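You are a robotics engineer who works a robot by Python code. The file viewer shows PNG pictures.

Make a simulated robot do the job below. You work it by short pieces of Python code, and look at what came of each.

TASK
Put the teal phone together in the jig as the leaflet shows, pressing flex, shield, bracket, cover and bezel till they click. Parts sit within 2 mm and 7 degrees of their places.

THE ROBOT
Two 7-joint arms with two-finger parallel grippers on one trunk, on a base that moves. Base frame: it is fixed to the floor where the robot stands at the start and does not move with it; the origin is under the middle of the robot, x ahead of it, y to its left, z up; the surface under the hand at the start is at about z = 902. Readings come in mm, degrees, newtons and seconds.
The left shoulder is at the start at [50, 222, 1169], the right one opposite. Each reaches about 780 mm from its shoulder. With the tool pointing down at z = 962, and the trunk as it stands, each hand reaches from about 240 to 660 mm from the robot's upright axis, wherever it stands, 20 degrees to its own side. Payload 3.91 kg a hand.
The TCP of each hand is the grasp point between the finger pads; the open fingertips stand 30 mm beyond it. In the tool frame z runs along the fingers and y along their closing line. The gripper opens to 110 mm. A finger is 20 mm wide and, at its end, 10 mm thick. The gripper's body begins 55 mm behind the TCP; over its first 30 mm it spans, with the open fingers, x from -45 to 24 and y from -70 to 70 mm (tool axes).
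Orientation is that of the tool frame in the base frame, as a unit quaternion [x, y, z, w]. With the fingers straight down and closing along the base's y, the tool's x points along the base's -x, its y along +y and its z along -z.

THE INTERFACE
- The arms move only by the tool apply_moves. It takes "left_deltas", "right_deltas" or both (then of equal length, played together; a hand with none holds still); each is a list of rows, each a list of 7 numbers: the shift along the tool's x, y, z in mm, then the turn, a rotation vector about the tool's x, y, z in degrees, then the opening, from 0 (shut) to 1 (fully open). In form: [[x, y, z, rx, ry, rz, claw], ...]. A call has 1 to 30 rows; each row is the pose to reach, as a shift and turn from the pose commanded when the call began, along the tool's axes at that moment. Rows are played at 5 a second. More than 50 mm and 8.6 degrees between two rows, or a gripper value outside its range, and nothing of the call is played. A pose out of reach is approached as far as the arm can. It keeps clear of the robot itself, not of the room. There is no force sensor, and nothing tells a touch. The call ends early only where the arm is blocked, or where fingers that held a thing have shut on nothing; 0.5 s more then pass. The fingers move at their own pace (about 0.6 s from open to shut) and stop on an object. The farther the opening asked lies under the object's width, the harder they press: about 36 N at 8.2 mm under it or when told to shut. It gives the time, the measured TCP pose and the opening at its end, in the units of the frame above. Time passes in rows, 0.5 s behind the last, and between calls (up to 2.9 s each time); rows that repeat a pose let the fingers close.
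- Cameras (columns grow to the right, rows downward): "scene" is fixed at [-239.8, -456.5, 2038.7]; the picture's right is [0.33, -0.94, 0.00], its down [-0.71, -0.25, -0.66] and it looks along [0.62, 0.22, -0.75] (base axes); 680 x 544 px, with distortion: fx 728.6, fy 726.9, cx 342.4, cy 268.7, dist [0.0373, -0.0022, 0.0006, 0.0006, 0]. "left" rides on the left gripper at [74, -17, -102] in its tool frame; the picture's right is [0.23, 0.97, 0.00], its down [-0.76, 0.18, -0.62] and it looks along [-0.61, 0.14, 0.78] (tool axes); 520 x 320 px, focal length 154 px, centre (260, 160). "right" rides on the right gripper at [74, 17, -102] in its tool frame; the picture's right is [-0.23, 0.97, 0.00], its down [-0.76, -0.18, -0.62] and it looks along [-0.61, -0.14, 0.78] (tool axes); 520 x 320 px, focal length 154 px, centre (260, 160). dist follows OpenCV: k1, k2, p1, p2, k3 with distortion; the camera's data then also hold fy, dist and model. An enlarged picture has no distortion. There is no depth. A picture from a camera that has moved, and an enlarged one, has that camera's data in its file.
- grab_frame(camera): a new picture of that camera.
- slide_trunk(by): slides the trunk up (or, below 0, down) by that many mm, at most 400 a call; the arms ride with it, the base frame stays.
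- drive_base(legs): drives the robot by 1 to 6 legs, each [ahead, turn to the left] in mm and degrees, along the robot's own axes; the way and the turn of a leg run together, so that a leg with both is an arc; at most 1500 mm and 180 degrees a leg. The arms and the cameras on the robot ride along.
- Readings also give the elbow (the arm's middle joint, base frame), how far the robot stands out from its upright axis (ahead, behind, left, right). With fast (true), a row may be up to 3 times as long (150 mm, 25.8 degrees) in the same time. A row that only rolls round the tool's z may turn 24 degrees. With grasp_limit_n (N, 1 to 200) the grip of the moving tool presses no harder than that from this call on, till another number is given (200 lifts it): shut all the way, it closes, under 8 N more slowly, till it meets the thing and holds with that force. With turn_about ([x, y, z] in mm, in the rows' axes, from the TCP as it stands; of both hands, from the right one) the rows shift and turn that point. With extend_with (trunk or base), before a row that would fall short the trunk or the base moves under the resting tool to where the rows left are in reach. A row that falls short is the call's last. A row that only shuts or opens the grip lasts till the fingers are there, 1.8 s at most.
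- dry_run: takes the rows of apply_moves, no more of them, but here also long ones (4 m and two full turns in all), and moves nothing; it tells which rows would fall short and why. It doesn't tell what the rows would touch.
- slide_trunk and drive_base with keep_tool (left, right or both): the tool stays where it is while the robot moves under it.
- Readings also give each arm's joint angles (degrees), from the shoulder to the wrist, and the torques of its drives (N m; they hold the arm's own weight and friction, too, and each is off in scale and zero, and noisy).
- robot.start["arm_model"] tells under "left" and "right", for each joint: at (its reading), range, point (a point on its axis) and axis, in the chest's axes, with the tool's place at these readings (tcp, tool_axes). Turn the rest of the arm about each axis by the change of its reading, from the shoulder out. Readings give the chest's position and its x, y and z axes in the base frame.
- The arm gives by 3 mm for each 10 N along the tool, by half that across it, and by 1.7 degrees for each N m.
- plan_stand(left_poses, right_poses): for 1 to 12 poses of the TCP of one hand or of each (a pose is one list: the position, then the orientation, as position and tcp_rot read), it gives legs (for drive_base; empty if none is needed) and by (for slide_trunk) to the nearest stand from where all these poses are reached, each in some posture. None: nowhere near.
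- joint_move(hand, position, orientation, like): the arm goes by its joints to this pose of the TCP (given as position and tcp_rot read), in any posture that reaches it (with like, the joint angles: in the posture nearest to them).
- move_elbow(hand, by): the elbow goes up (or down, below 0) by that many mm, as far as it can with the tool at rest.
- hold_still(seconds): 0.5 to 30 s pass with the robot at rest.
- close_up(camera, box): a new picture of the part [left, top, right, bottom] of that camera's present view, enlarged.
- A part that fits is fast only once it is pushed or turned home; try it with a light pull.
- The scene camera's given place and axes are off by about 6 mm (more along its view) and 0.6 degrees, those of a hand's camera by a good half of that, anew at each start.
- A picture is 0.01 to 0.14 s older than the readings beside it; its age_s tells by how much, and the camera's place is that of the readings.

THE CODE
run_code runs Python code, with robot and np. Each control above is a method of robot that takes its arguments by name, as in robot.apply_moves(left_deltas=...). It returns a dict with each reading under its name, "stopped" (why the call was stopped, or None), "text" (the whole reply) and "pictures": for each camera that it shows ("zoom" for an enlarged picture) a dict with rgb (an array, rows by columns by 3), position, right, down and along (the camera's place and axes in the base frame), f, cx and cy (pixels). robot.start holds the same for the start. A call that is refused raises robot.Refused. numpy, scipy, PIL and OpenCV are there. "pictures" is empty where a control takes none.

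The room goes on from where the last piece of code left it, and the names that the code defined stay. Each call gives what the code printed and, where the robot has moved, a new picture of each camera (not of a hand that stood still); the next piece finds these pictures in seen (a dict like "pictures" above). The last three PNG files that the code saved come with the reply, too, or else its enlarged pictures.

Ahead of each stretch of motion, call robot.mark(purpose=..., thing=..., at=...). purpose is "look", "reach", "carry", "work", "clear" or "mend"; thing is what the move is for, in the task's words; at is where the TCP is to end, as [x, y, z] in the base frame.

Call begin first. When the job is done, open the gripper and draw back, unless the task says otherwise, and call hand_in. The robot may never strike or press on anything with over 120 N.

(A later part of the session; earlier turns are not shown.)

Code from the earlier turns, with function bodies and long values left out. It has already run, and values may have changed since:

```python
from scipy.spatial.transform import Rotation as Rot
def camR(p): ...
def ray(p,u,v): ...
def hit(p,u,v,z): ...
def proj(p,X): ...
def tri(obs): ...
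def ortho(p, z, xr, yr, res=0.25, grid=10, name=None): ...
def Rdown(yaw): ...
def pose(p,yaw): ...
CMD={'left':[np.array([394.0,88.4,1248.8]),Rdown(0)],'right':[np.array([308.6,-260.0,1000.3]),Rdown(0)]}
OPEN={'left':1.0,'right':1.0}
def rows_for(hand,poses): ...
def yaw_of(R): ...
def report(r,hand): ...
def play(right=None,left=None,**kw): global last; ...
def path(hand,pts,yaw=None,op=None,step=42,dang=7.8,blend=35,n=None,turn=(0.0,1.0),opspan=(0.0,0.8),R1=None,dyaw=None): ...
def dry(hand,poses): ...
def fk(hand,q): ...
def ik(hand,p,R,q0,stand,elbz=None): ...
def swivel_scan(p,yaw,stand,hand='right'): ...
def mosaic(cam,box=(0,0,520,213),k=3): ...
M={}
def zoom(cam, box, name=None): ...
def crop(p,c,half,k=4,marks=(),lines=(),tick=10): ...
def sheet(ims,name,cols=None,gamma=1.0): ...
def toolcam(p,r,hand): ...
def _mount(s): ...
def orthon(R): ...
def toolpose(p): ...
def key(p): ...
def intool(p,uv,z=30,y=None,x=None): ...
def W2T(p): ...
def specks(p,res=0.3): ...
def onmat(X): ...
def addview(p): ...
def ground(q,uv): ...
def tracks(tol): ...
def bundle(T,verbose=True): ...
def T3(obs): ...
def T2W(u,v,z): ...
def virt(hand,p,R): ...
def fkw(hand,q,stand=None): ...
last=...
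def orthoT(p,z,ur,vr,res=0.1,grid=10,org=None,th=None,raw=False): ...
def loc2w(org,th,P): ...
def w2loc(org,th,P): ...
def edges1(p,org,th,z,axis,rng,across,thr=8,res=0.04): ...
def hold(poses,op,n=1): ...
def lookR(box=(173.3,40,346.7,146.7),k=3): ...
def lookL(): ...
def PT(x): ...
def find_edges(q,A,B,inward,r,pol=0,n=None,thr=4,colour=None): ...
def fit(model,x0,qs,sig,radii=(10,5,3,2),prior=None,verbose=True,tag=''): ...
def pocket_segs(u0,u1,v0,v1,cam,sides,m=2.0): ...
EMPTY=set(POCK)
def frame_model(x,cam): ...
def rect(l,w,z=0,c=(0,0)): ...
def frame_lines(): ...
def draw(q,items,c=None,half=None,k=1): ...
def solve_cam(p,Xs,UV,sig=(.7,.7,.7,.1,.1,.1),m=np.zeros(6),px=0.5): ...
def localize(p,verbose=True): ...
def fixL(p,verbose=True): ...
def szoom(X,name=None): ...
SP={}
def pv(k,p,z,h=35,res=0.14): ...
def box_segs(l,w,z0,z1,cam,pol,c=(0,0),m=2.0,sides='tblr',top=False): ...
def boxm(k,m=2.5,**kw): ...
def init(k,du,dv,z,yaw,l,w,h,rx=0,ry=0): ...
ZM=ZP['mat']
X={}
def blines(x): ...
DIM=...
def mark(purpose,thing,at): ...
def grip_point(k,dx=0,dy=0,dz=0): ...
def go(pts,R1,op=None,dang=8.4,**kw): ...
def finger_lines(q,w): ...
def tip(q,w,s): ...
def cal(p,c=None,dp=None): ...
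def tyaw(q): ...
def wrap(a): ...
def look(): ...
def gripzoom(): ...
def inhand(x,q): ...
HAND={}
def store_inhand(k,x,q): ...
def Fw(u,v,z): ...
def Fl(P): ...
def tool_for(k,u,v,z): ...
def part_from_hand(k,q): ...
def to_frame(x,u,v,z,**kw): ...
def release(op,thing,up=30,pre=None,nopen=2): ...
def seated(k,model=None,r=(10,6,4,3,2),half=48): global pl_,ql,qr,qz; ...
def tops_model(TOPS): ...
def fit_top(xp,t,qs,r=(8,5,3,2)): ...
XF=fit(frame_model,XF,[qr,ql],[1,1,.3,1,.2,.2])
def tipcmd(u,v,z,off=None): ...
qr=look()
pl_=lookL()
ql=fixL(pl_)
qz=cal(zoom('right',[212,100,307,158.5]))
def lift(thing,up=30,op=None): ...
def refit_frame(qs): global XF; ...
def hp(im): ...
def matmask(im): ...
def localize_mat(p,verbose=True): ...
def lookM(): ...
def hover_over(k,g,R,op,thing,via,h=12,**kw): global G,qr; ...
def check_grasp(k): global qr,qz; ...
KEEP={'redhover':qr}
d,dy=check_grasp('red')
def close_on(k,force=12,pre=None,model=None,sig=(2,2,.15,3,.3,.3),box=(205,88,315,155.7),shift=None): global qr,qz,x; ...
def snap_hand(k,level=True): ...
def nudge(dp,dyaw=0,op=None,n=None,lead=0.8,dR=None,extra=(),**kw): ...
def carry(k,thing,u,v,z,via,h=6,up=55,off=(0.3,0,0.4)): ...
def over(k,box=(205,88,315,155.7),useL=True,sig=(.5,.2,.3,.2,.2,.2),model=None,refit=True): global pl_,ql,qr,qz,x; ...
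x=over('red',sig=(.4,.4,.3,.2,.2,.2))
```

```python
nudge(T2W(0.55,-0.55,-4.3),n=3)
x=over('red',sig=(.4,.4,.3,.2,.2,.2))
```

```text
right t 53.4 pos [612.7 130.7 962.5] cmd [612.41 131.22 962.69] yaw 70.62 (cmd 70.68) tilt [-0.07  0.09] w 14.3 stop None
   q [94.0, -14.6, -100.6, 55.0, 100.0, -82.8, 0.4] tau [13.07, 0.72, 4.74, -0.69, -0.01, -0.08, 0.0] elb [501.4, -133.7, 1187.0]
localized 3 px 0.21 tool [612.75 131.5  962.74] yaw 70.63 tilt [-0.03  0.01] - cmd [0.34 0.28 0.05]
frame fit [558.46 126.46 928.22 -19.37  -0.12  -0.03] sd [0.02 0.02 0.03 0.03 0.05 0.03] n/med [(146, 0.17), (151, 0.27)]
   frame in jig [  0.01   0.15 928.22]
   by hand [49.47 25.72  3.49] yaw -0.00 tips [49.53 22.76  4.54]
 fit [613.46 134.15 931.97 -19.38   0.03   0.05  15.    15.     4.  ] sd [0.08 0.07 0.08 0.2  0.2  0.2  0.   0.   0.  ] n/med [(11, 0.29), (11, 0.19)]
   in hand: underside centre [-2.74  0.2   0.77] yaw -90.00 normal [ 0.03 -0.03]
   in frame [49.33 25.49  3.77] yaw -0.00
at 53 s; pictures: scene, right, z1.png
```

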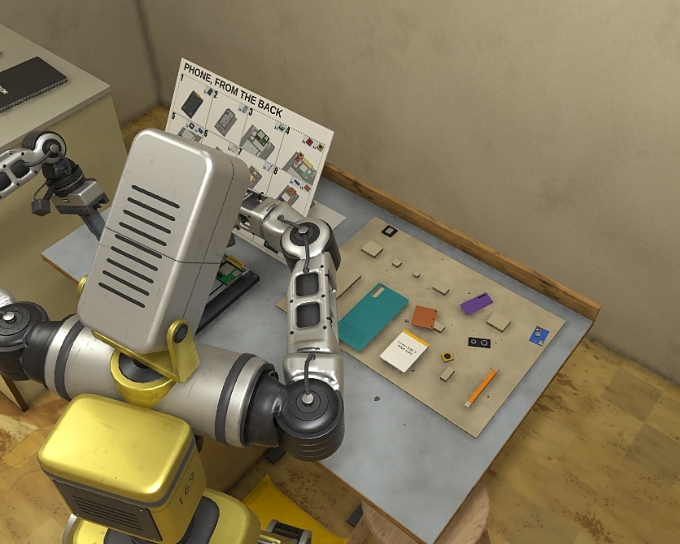

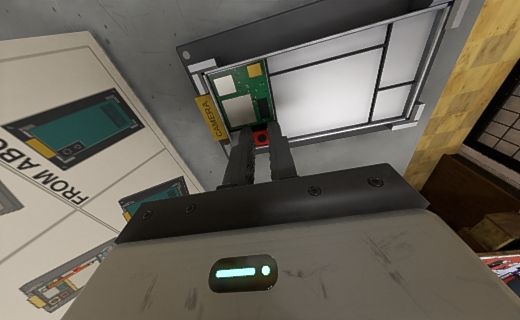

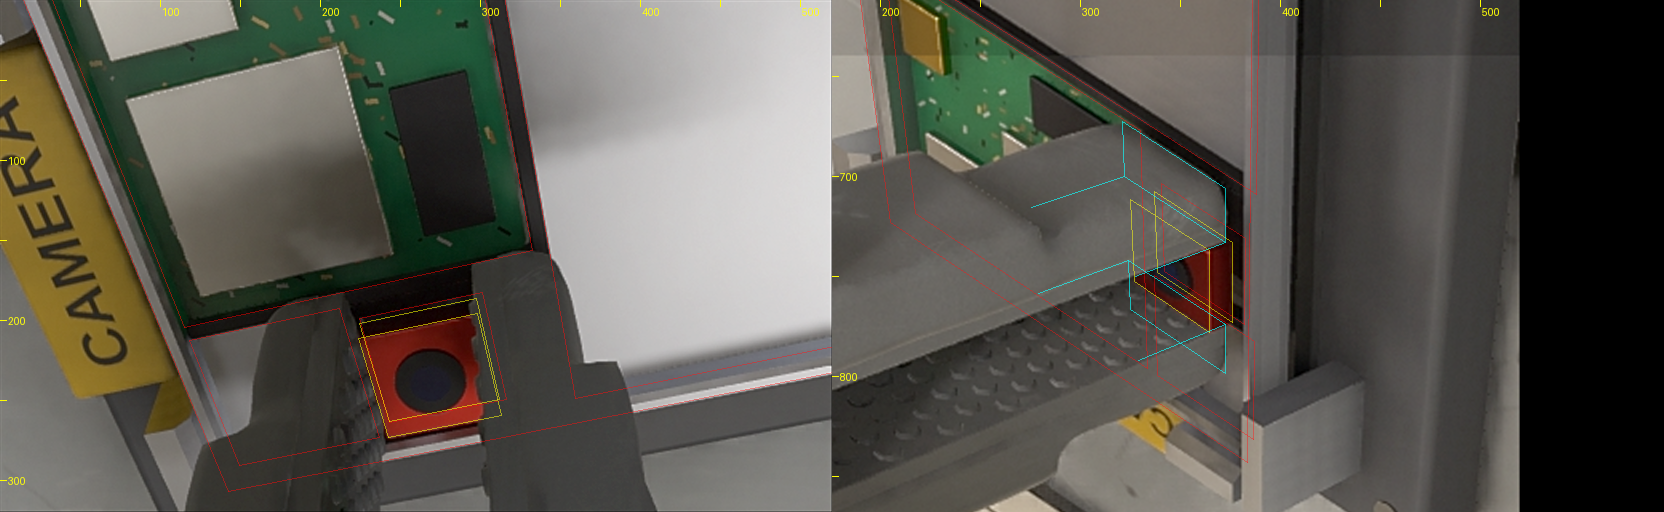

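```python
nudge(T2W(-0.3,0.3,-1.5),n=2,lead=0.5)
x=over('red',sig=(.4,.4,.3,.2,.2,.2))
```

```text
right t 54.0 pos [612.2 132.3 961.3] cmd [612.22 131.6  961.19] yaw 70.62 (cmd 70.68) tilt [0. 0.] w 14.3 stop None
   q [93.9, -14.8, -100.6, 54.8, 99.9, -82.7, 0.4] tau [12.01, 1.38, 4.07, -0.56, -0.12, 0.0, 0.0] elb [502.9, -130.7, 1186.4]
localized 3 px 0.09 tool [612.56 131.97 961.21] yaw 70.67 tilt [-0.04  0.04] - cmd [0.34 0.37 0.03]
frame fit [558.47 126.4  928.2  -19.35  -0.1   -0.06] sd [0.02 0.02 0.03 0.03 0.05 0.03] n/med [(150, 0.15), (151, 0.26)]
   frame in jig [  0.04   0.09 928.2 ]
   by hand [49.1  26.16  1.95] yaw 0.02 tips [49.16 23.19  3.  ]
 fit [613.25 134.59 930.5  -19.34   0.05   0.05  15.    15.     4.  ] sd [0.07 0.07 0.07 0.19 0.2  0.2  0.   0.   0.  ] n/med [(11, 0.33), (11, 0.07)]
   in hand: underside centre [-2.69  0.18  0.71] yaw -90.01 normal [0.02 0.  ]
   in frame [48.98 25.88  2.3 ] yaw 0.01
at 54 s; pictures: scene, z1.png
```

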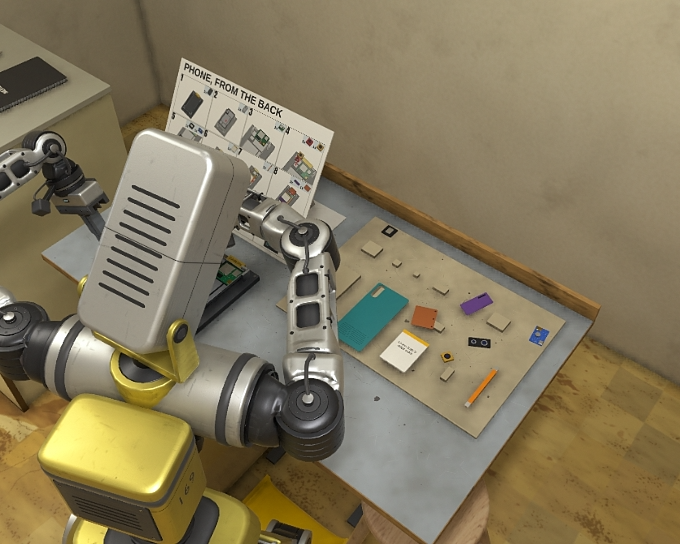

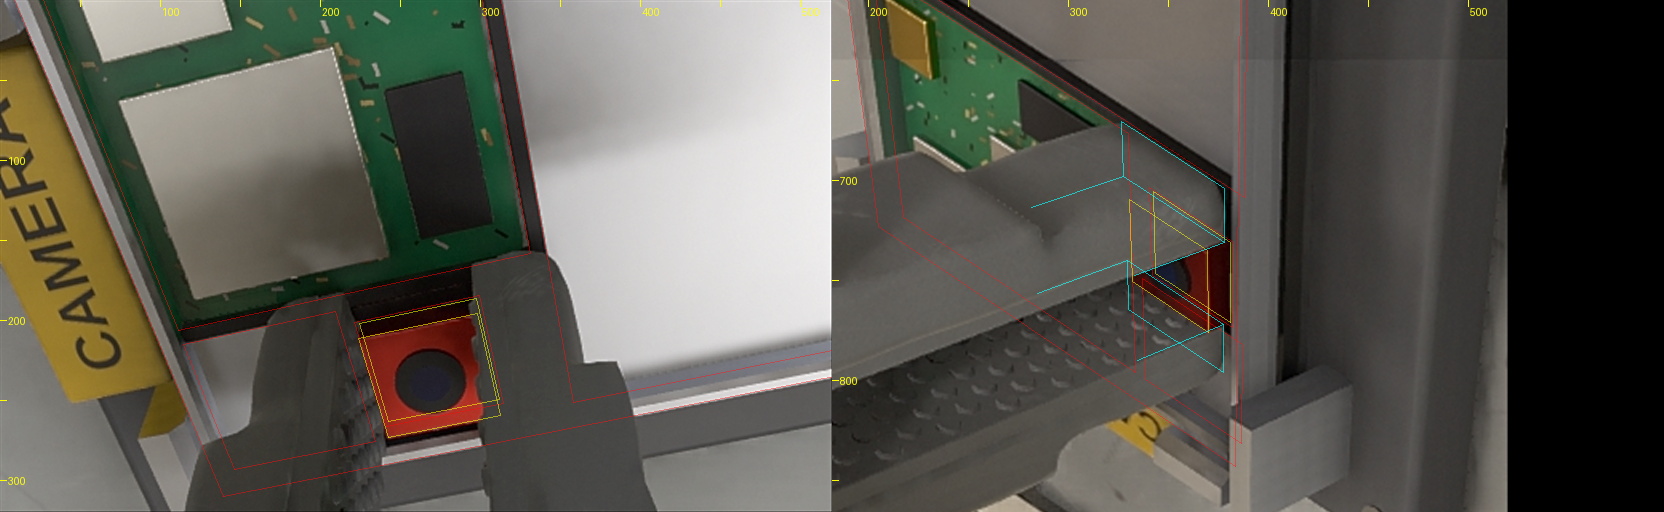

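```python
release(22,'red camera')
EMPTY.discard('red')
x=seated('red',r=(6,4,3,2)); refit_frame([qr,ql]); print(Fl(x[:3]))
```

```text
right t 55.7 pos [612.2 131.8 992.6] cmd [612.22 131.6  991.19] yaw 70.62 (cmd 70.68) tilt [0.03 0.16] w 22.3 stop None
   q [96.6, -14.5, -98.0, 55.0, 100.8, -85.7, 0.4] tau [13.08, 1.43, 4.6, -0.54, 0.06, -0.09, 0.02] elb [501.7, -137.6, 1197.2]
localized 5 px 0.13 tool [612.63 131.97 990.72] yaw 70.64 tilt [0.02 0.04] - cmd [ 0.41  0.37 -0.46]
 fit [613.49 134.39 928.09 -19.52  -0.1   -1.31  15.    15.     4.  ] sd [0.06 0.05 0.06 0.48 0.47 0.62 0.   0.   0.  ] n/med [(23, 0.19), (23, 0.28)]
   in frame [49.26 25.78 -0.11] seat (49, 26, 0) yaw -0.17 tilt [-0.1  -1.31]
frame fit [558.76 126.32 928.28 -19.42  -0.09   0.  ] sd [0.02 0.02 0.02 0.03 0.05 0.03] n/med [(162, 0.14), (160, 0.29)]
   frame in jig [  0.33   0.11 928.28]
[48.93 25.82 -0.15]
at 56 s; pictures: scene, right, z1.png
```

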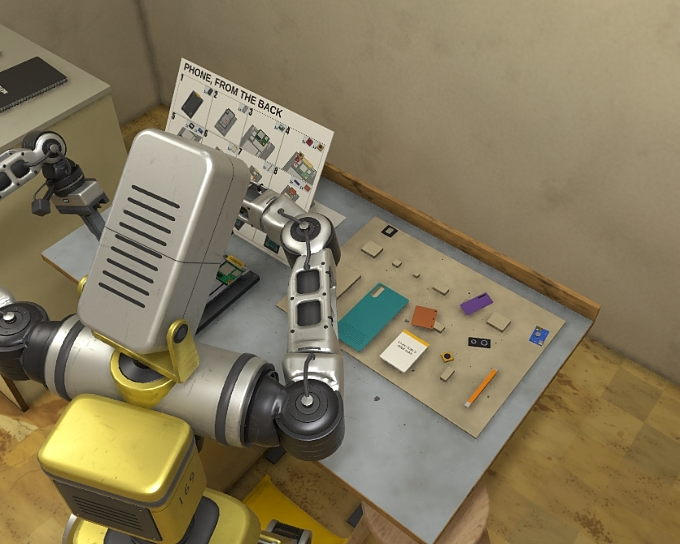

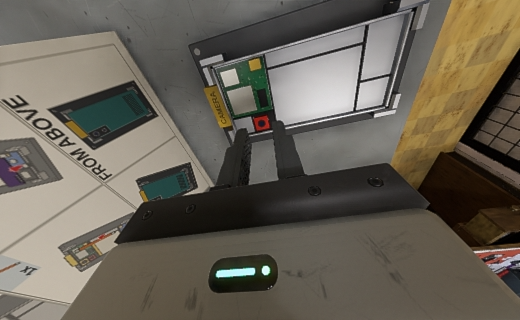

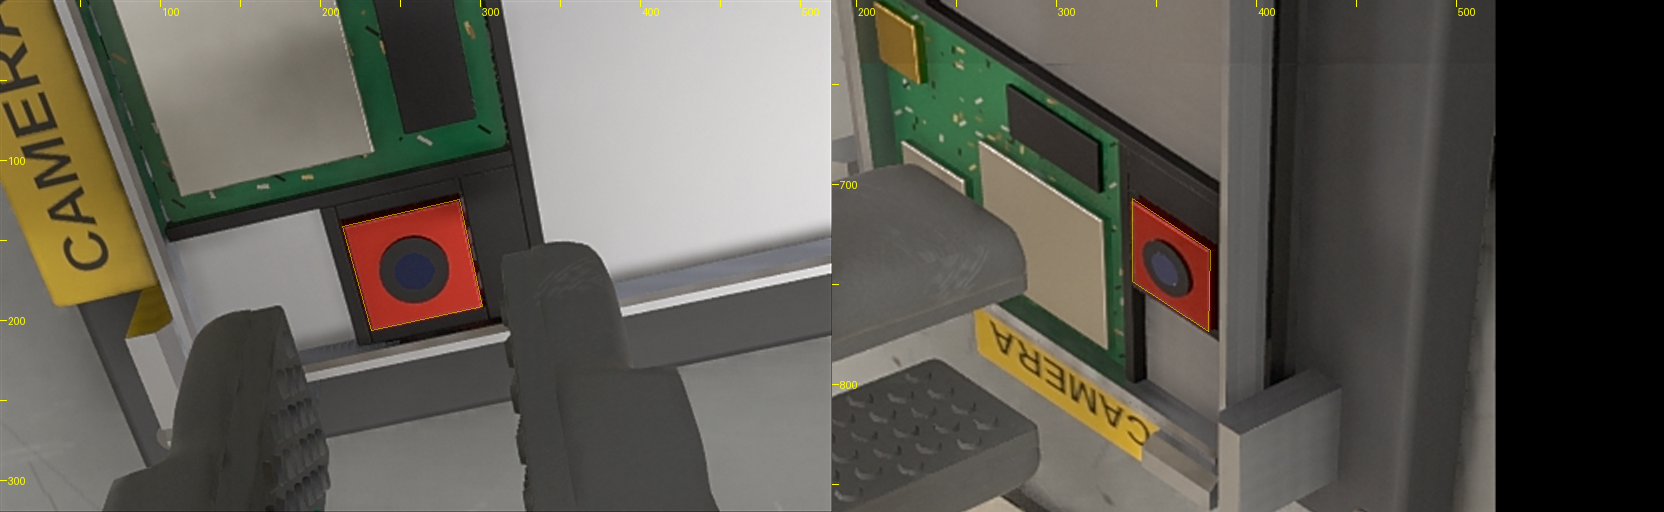

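```python
OFF=np.array([0.3,-0.3,0])
X['gold'][2]=ZM; X['gold'][3]+=90; X['gold'][6:]=DIM['gold']
d,dy=hover_over('gold',grip_point('gold',0,-12.8,2.0)+[0,0,30],Rdown(X['gold'][3]+90),30,'gold camera',[T2W(530,130,1005)],h=10)
KEEP['goldhover']=qr
```

```text
right t 59.3 pos [ 578.7 -381.3  950.1] cmd [ 579.44 -381.44  949.17] yaw 128.30 (cmd 128.35) tilt [ 0.05 -0.15] w 28.3 stop None
   q [96.2, 75.7, -102.7, 106.1, 89.4, -83.2, -95.7] tau [7.52, -0.73, 5.65, -0.03, -0.08, 0.07, -0.02] elb [326.2, -517.6, 1174.5]
on mat 88 px 0.15 tool [ 579.33 -381.88  949.01] yaw 128.34 tilt [ 0.03 -0.14] - cmd [-0.1  -0.44 -0.15]
   off grasp [-0.4  -0.14  9.85] in tool [-0.12  0.42 -9.84] rot [0.14 0.03 0.  ]
at 59 s; pictures: scene, right, z1.png
```

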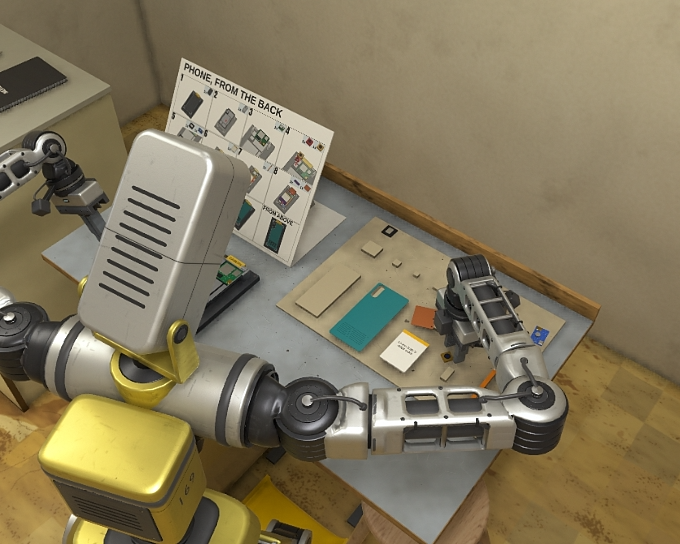

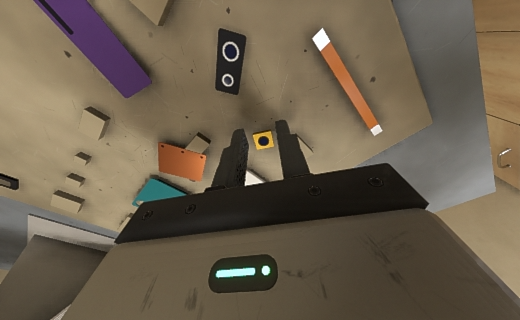

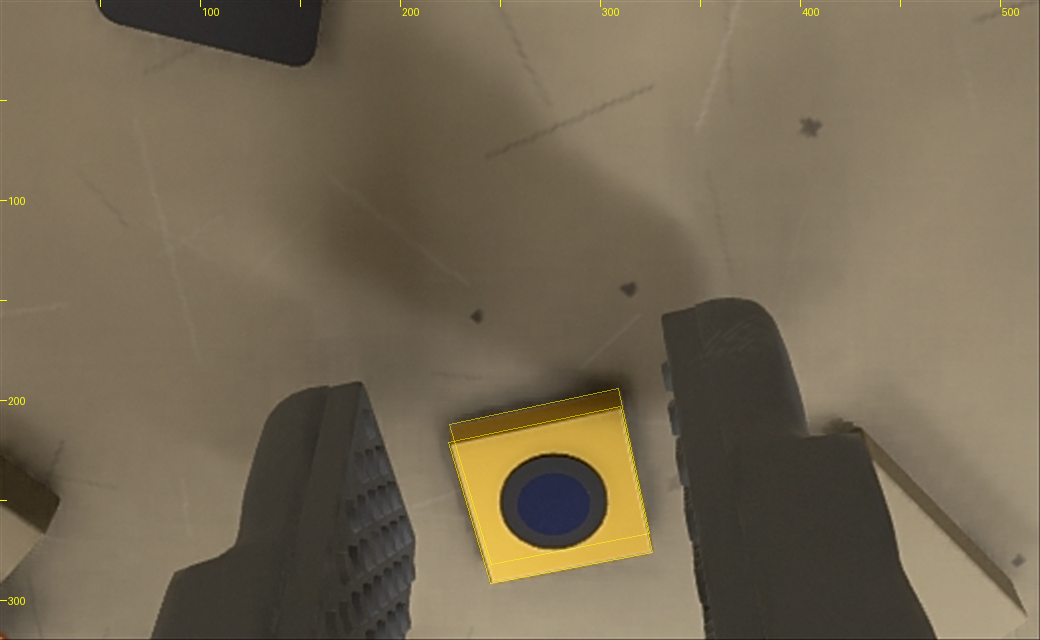

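```python
nudge(d*[0.5,0.5,1],dy); d,dy=check_grasp('gold')
e=qr['Rt'].T@(-d)
if abs(e[0])<1.0 and -0.6<e[2]<1.3: close_on('gold',box=(205,105,315,172.7))
```

```text
right t 60.4 pos [ 579.2 -379.3  940. ] cmd [ 579.64 -381.37  939.32] yaw 128.30 (cmd 128.35) tilt [ 0.   -0.26] w 28.3 stop None
   q [97.0, 75.1, -105.7, 105.8, 89.1, -81.0, -95.4] tau [7.53, -1.19, 5.73, 0.2, -0.02, -0.02, 0.01] elb [327.5, -515.8, 1174.0]
on mat 86 px 0.2 tool [ 580.33 -380.75  939.44] yaw 128.32 tilt [ 0.08 -0.16] - cmd [0.69 0.62 0.12]
   off grasp [0.59 0.99 0.27] in tool [-0.41 -1.08 -0.27] rot [0.16 0.08 0.03]
right t 61.8 pos [ 579.6 -381.5  940. ] cmd [ 579.64 -381.37  939.32] yaw 128.30 (cmd 128.35) tilt [ 0.   -0.26] w 18.3 stop None
   q [96.9, 75.1, -105.6, 105.6, 89.2, -81.0, -95.6] tau [7.79, -1.22, 5.57, 0.3, -0.05, -0.02, 0.03] elb [327.5, -515.8, 1174.0]
on mat 87 px 0.16 tool [ 580.63 -381.49  939.21] yaw 128.36 tilt [ 0.05 -0.13] - cmd [ 0.98 -0.13 -0.11]
 fit [ 572.14 -370.8   907.14   39.22   -0.13    0.     19.     19.      4.  ] sd [0.06 0.1  0.15 0.42 0.27 0.29 0.   0.   0.  ] n/med [(22, 0.13)]
   in hand: underside centre [-13.73  -0.01   2.05] yaw -89.14 normal [0.01 0.04]
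at 62 s; pictures: scene, right, z1.png
```

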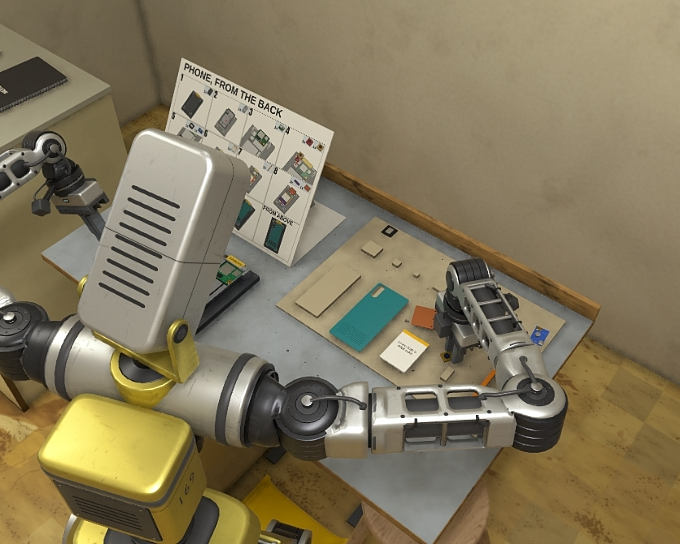

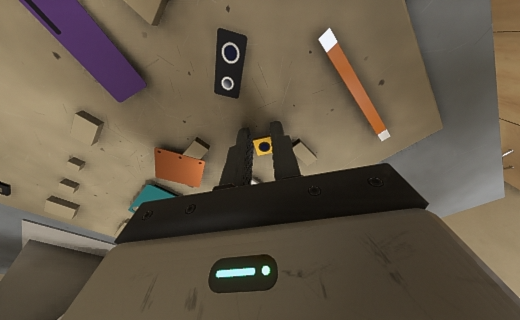

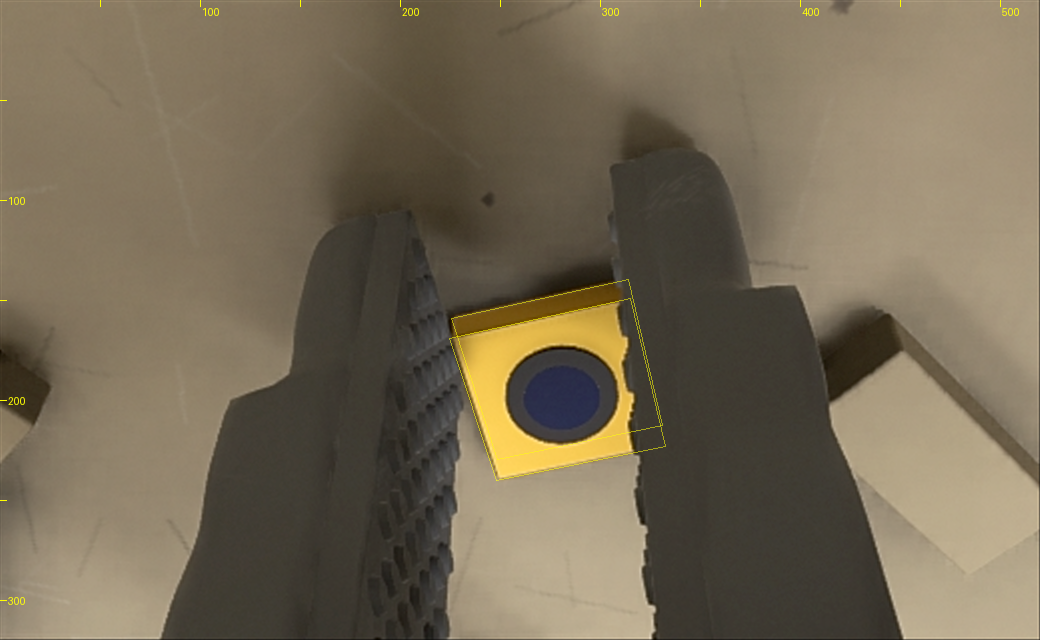

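```python
snap_hand('gold')
carry('gold','gold camera',69.1,26.1,4.5,[T2W(530,130,1005)],h=7,off=(0.35,0.3,0))
GB=(205,105,315,172.7)
x=over('gold',GB,sig=(.4,.4,.4,1,2,.5))
```

```text
right t 65.7 pos [628.6 115.6 973.4] cmd [627.74 114.7  971.78] yaw 70.37 (cmd 70.58) tilt [0.03 0.16] w 18.3 stop None
   q [94.7, -12.4, -99.8, 54.6, 100.0, -83.8, -2.0] tau [13.46, 1.1, 4.19, -0.58, -0.1, 0.06, 0.03] elb [505.2, -144.4, 1189.2]
localized 3 px 0.27 tool [629.03 115.67 972.24] yaw 70.46 tilt [0.09 0.06] - cmd [1.29 0.97 0.46]
frame fit [558.71 126.21 928.14 -19.38  -0.09  -0.02] sd [0.02 0.02 0.02 0.03 0.05 0.03] n/med [(156, 0.29), (159, 0.27)]
   frame in jig [  0.33  -0.01 928.14]
   by hand [69.85 27.15 12.09] yaw -0.15 tips [69.86 13.42 14.1 ]
 fit [633.42 128.43 940.41 -18.73  -0.42   0.29  19.    19.     4.  ] sd [0.06 0.06 0.06 0.37 0.5  0.34 0.   0.   0.  ] n/med [(22, 0.11), (24, 0.23)]
   in hand: underside centre [-13.45   0.16   1.85] yaw -89.19 normal [-0.51 -0.34]
   in frame [69.74 26.87 12.28] yaw 0.66
at 66 s; pictures: scene, right, z1.png
```

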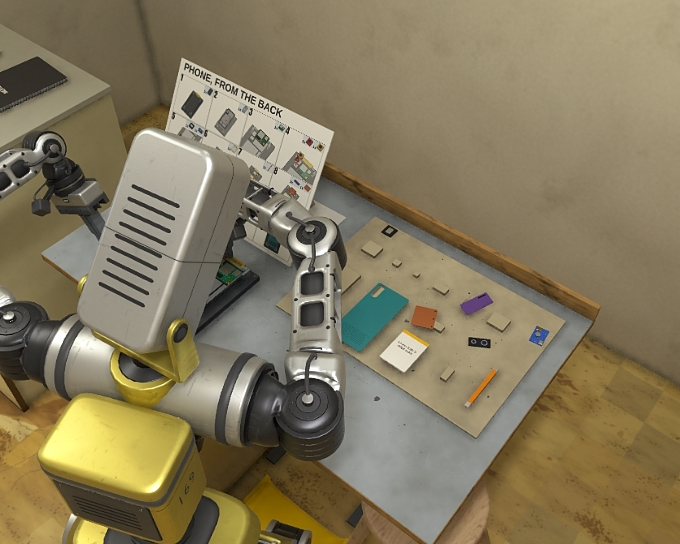

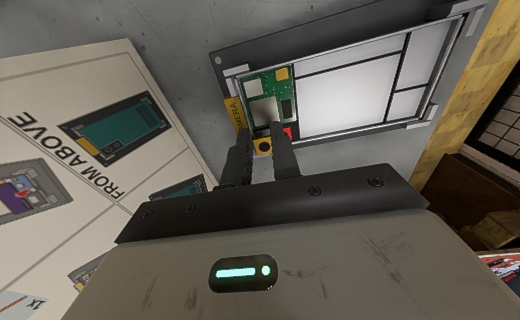

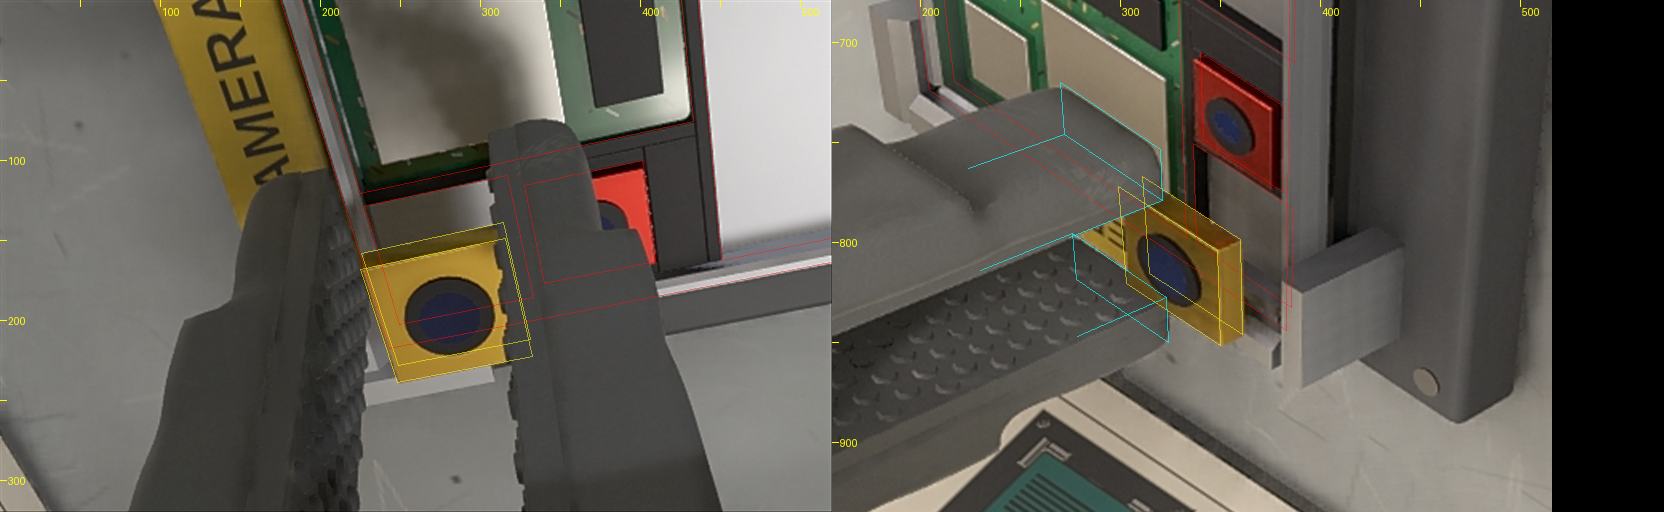

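```python
nudge(T2W(-0.75,-0.5,-6.1),-0.4,n=3)
x=over('gold',GB,sig=(.4,.4,.4,1,2,.5))
```

```text
right t 66.4 pos [626.9 115.  965.2] cmd [626.87 114.48 965.68] yaw 70.37 (cmd 70.18) tilt [0.09 0.07] w 18.3 stop None
   q [94.1, -12.0, -100.2, 55.6, 99.4, -83.1, -1.4] tau [12.8, 1.11, 4.31, -0.5, -0.07, 0.05, 0.05] elb [506.0, -144.2, 1184.5]
localized 3 px 0.16 tool [627.64 114.51 966.08] yaw 70.46 tilt [0.25 0.02] - cmd [0.77 0.03 0.4 ]
frame fit [558.81 126.25 928.24 -19.38  -0.07  -0.05] sd [0.02 0.02 0.03 0.03 0.05 0.03] n/med [(157, 0.32), (147, 0.27)]
   frame in jig [  0.41   0.07 928.24]
   by hand [68.94 25.54  5.79] yaw -0.16 tips [68.95 11.81  7.8 ]
 fit [632.29 127.35 934.17 -19.08   0.44  -0.48  19.    19.     4.  ] sd [0.07 0.05 0.05 0.41 0.41 0.37 0.   0.   0.  ] n/med [(19, 0.11), (26, 0.32)]
   in hand: underside centre [-13.6    0.03   1.94] yaw -89.54 normal [0.34 0.25]
   in frame [68.95 25.41  5.9 ] yaw 0.30
at 66 s; pictures: scene, right, z1.png
```

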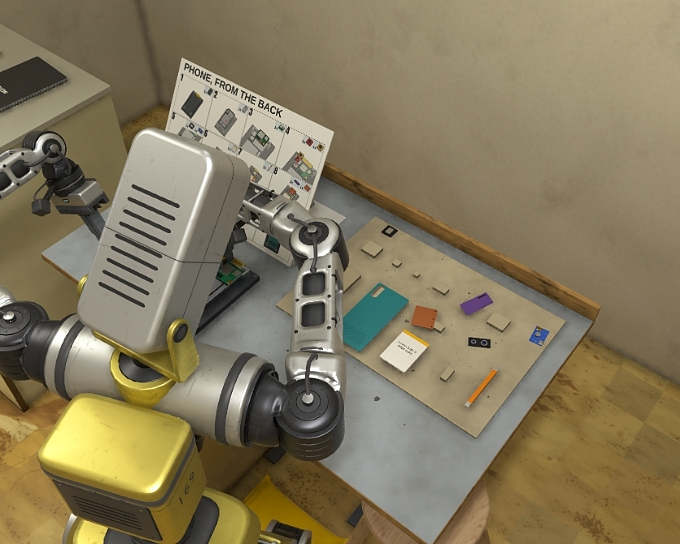

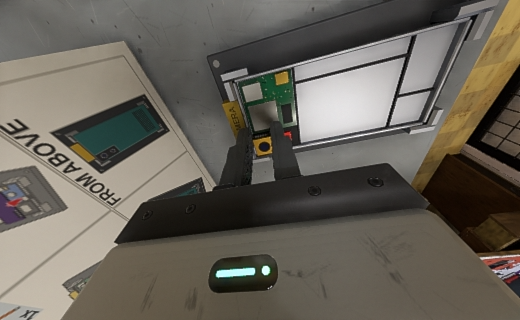

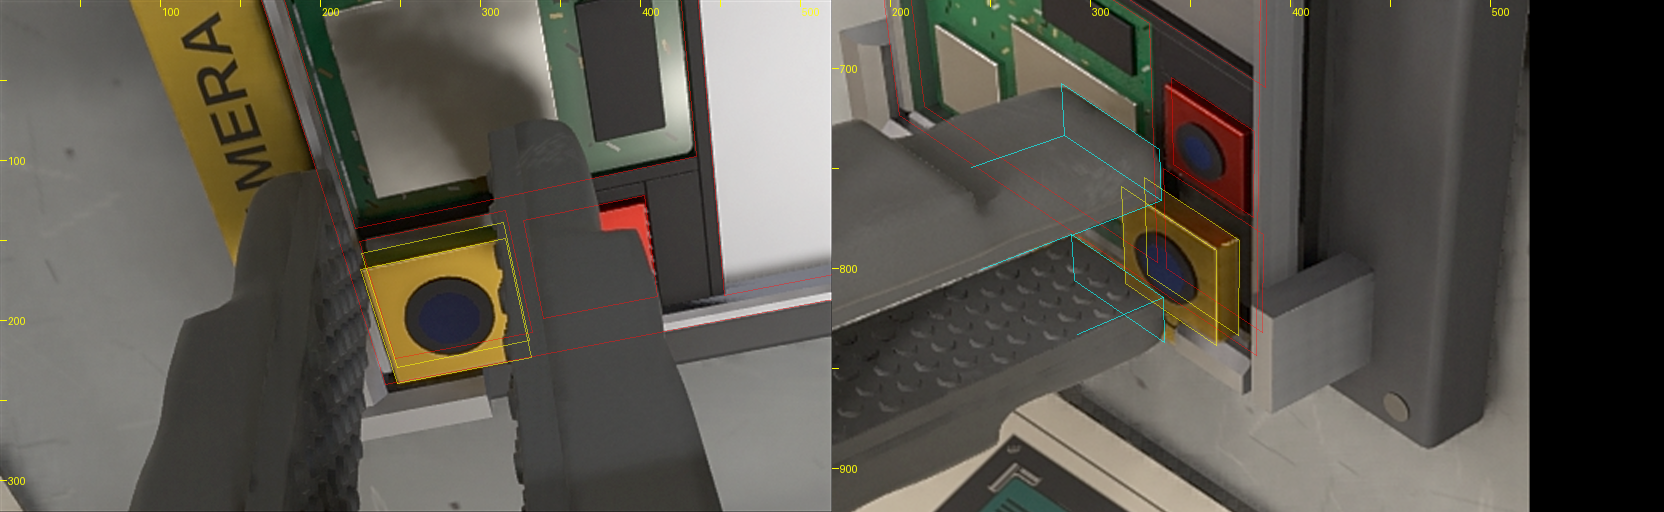

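```python
nudge(T2W(0.15,0.65,-1.2),n=2,lead=0.5)
x=over('gold',GB,sig=(.4,.4,.4,1,2,.5))
e=Fl(x[:3])[:2]-[69.1,26.1]
if np.abs(e).max()<0.3:
    release(26,'gold camera'); EMPTY.discard('gold')
    x=seated('gold',r=(6,4,3,2)); refit_frame([qr,ql]); print(Fl(x[:3]))
```

```text
right t 66.9 pos [628.1 115.9 965.3] cmd [627.22 115.04 964.48] yaw 70.37 (cmd 70.18) tilt [0.09 0.07] w 18.3 stop None
   q [93.9, -12.2, -100.2, 55.1, 99.4, -83.1, -1.7] tau [12.69, 0.18, 4.34, -0.8, -0.05, 0.04, -0.01] elb [506.4, -142.7, 1185.4]
localized 3 px 0.11 tool [627.87 114.57 965.26] yaw 70.46 tilt [0.19 0.09] - cmd [ 0.65 -0.47  0.78]
frame fit [558.82 126.22 928.22 -19.37  -0.07  -0.06] sd [0.02 0.02 0.03 0.03 0.05 0.03] n/med [(152, 0.22), (149, 0.27)]
   frame in jig [  0.43   0.04 928.22]
   by hand [69.08 25.71  4.99] yaw -0.17 tips [69.09 11.98  6.98]
 fit [632.85 127.57 932.93 -19.86  -3.71  -0.16  19.    19.     4.  ] sd [0.06 0.05 0.06 0.46 0.53 0.37 0.   0.   0.  ] n/med [(18, 0.15), (29, 0.36)]
   in hand: underside centre [-13.83  -0.26   2.37] yaw -90.32 normal [-3.85 -0.  ]
   in frame [69.39 25.81  4.66] yaw -0.49
right t 68.5 pos [627.6 115.5 994.5] cmd [627.22 115.04 994.48] yaw 69.96 (cmd 70.18) tilt [0.19 0.13] w 26.5 stop None
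   q [96.6, -12.0, -97.7, 55.2, 100.4, -86.1, -1.2] tau [12.64, 1.14, 4.37, -1.05, 0.02, -0.09, -0.02] elb [503.3, -145.6, 1199.8]
localized 3 px 0.13 tool [627.74 115.52 993.03] yaw 69.96 tilt [0.18 0.04] - cmd [ 0.51  0.48 -1.45]
 fit [632.7  127.61 928.36 -18.76  -0.01  -2.43  19.    19.     4.  ] sd [0.06 0.05 0.05 0.4  0.38 0.35 0.   0.   0.  ] n/med [(32, 0.47), (32, 0.16)]
   in frame [69.23 25.81  0.09] seat (69, 26, 0) yaw 0.60 tilt [-0.01 -2.43]
frame fit [558.73 126.4  928.35 -19.4   -0.07   0.  ] sd [0.02 0.02 0.03 0.03 0.06 0.03] n/med [(148, 0.15), (144, 0.26)]
   frame in jig [  0.28   0.18 928.35]
[69.36 25.71  0.04]
at 69 s; pictures: scene, right, z1.png
```

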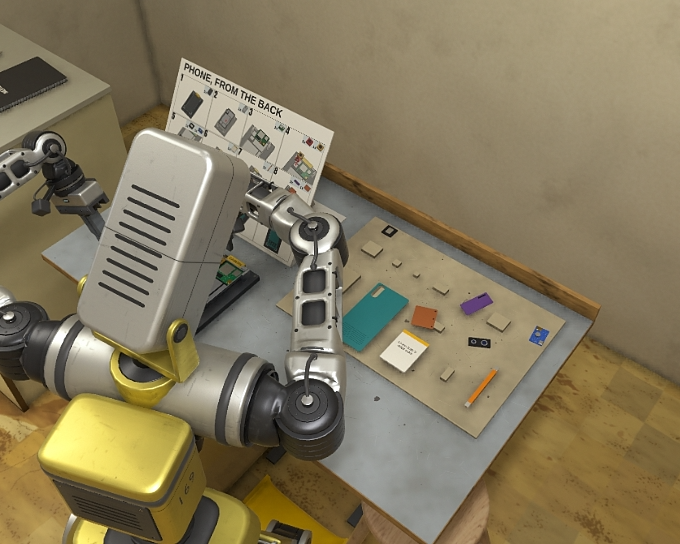

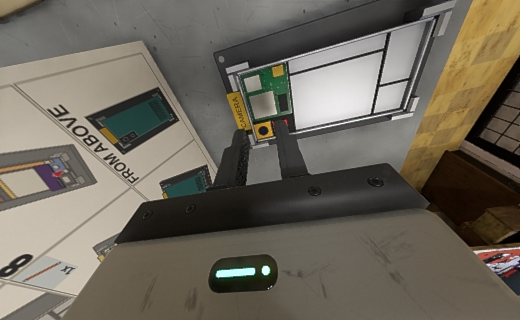

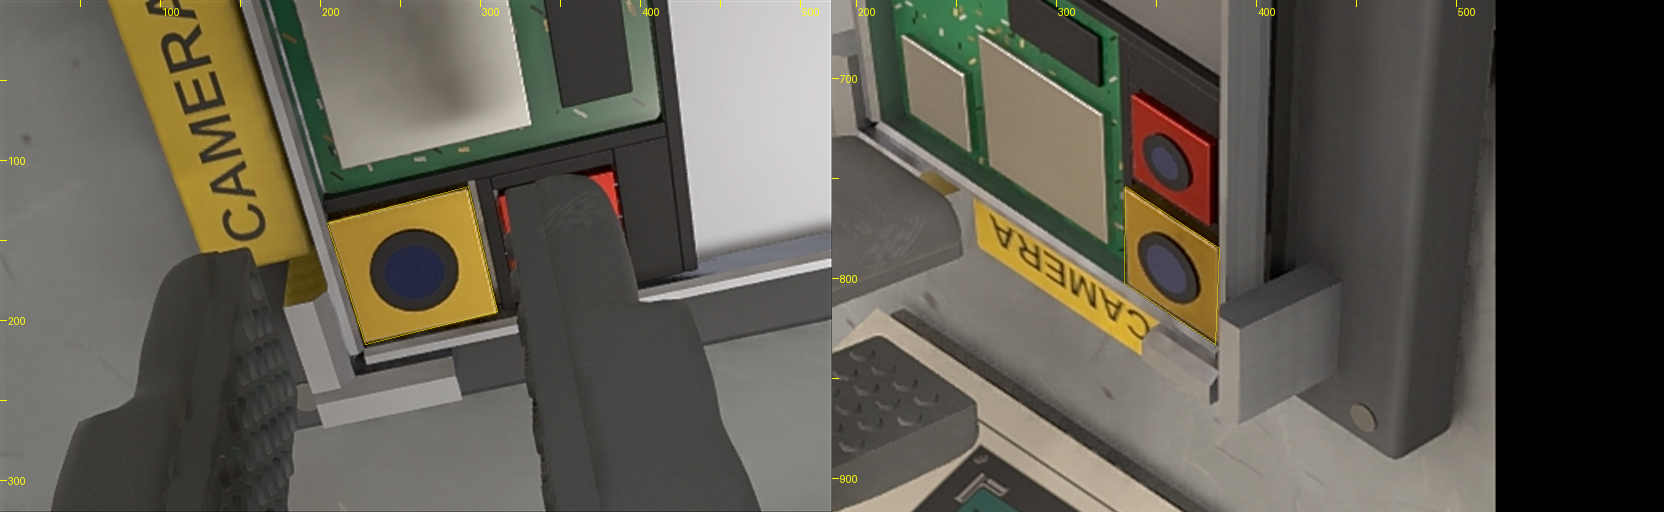

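```python
KEEP['goldseat']=(qz,ql)
xs=fit(boxm('spk'),np.r_[X['spk'][:6],26,27,3.5],[cal(SP['spk']),cal(M['r8']),cal(M['r3'])|{'mask':np.fromfunction(lambda i,j:i<1070,M['r3']['rgb'].shape[:2])}],[1,1,0,2,0,0,1,1,1],(5,3,2))
X['spk']=np.r_[xs[:3],xs[3]-180,0,0,DIM['spk']]
LEAN=20; Rs=Rdown(X['spk'][3]+90)*Rot.from_euler('y',-LEAN,degrees=True); print(Rs.apply([0,0,1]),Rs.apply([1,0,0]))
low=grip_point('spk',0,-7,1.1); g=low-Rs.apply([9.7,0,30]); print(W2T(low),g)
pr=path('right',[T2W(545,125,1005),T2W(700,92,1005),g+[0,0,50],g+[0,0,10]],R1=Rs,op=38,turn=(0,0.9),blend=45,dang=8.4); print(len(pr)); dry('right',pr)
```

```text
fit [ 854.75 -172.03  907.17   70.31    0.      0.     25.41   26.35    3.65] sd [0.07 0.06 0.   0.32 0.   0.   0.15 0.12 0.14] n/med [(40, 0.07), (40, 0.26), (11, 0.39)]
[ 0.32 -0.12 -0.94] [-0.88  0.32 -0.34]
[856.68 119.45] [ 847.08 -169.29  939.78]
15
every row is in reach
at 69 s; pictures: scene
```

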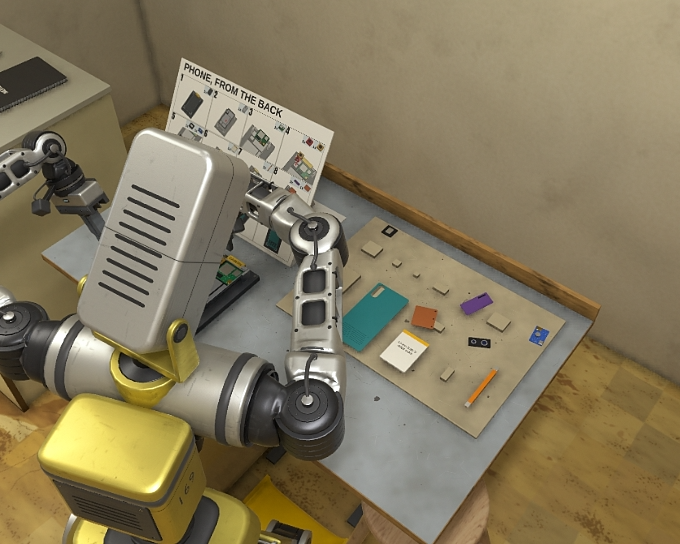

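```python
d,dy=hover_over('spk',g,Rs,38,'speaker',[T2W(545,125,1005),T2W(700,92,1005)],h=10)
```

```text
right t 71.9 pos [ 846.  -169.4  950.9] cmd [ 846.78 -168.99  949.78] yaw -19.66 (cmd -19.69) tilt [18.44 -6.63] w 38.3 stop None
   q [90.3, 9.2, -105.4, 33.8, 87.6, -68.3, 49.7] tau [16.06, 0.52, 2.89, -0.81, -0.27, 0.31, 0.02] elb [519.0, -258.4, 1169.7]
on mat 22 px 0.24 tool [ 847.46 -169.04  950.04] yaw -19.63 tilt [18.47 -6.78] - cmd [ 0.68 -0.05  0.26]
   off grasp [ 0.38  0.25 10.26] in tool [-3.78  0.33 -9.55] rot [ 0.21  0.01 -0.06]
at 72 s; pictures: scene, right, z1.png
```

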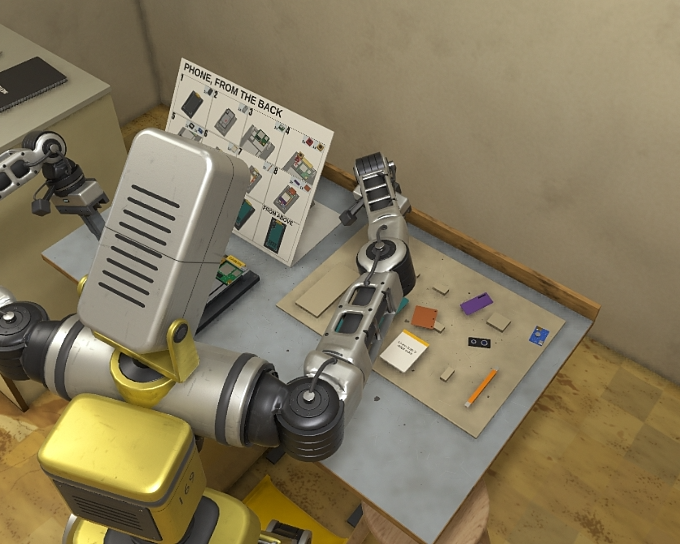

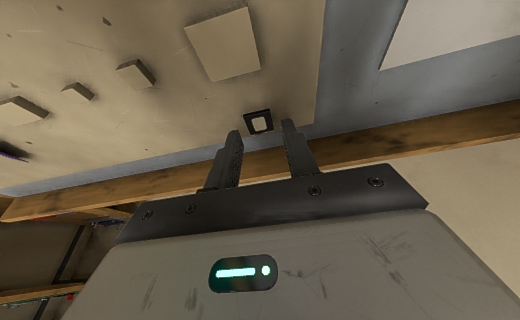

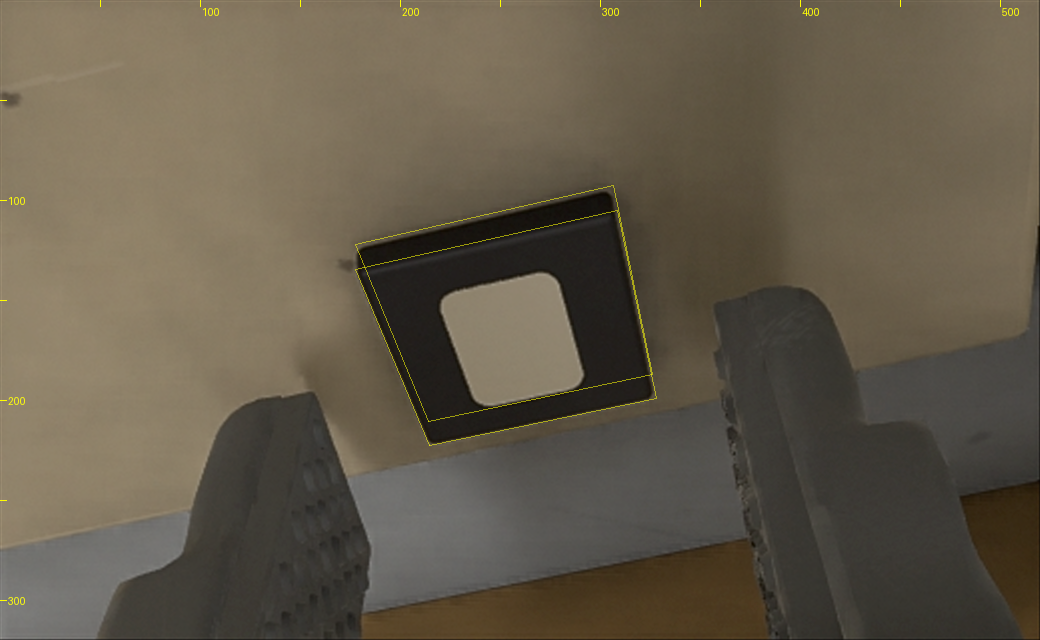

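```python
def ov(q,z,ur,vr,res=0.1): return orthoT(q,XF[2]+z,ur,vr,res,10,XF,XF[3],raw=True)
qs_=cal(szoom(Fw(56,10,0))); ql=fixL(lookL(),False)
sheet([ov(q,4,(35,85),(8,42)) for q in (KEEP['goldseat'][0],ql,qs_)],'o1.png')
nudge(d*[0.5,0.5,1],dy); d,dy=check_grasp('spk')
if np.abs(d[:2]).max()<1.8 and -0.5<d[2]<0.9: close_on('spk',force=20)
```

```text
right t 73.0 pos [ 847.1 -168.7  939.7] cmd [ 846.59 -169.11  939.51] yaw -19.66 (cmd -19.75) tilt [18.44 -6.63] w 38.3 stop None
   q [89.1, 8.9, -105.3, 33.2, 87.2, -67.4, 49.6] tau [15.9, -0.1, 2.88, -0.9, -0.29, 0.27, 0.07] elb [518.2, -255.5, 1158.2]
on mat 22 px 0.23 tool [ 847.57 -169.45  940.25] yaw -19.56 tilt [18.44 -6.69] - cmd [ 0.98 -0.34  0.74]
   off grasp [ 0.49 -0.17  0.47] in tool [-0.65  0.   -0.27] rot [ 0.14 -0.02 -0.13]
right t 74.2 pos [ 847.1 -168.7  939.5] cmd [ 846.59 -169.11  939.51] yaw -19.42 (cmd -19.75) tilt [18.45 -6.59] w 24.8 stop None
   q [89.1, 8.9, -105.3, 33.2, 87.2, -67.3, 49.7] tau [16.17, 0.07, 2.82, -1.03, -0.24, 0.22, 0.02] elb [518.2, -255.5, 1158.2]
on mat 20 px 0.15 tool [ 847.49 -169.48  939.43] yaw -19.56 tilt [18.45 -6.71] - cmd [ 0.89 -0.37 -0.09]
 fit [ 855.16 -172.2   907.01 -109.42   -0.62   -0.     26.     27.      3.5 ] sd [0.14 0.1  0.14 0.28 0.18 0.26 0.   0.   0.  ] n/med [(40, 0.22)]
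   in hand: underside centre [3.46 0.1  3.24] yaw -89.85 normal [-20.21  -0.16]
at 74 s; pictures: scene, right, o1.png, z1.png
```

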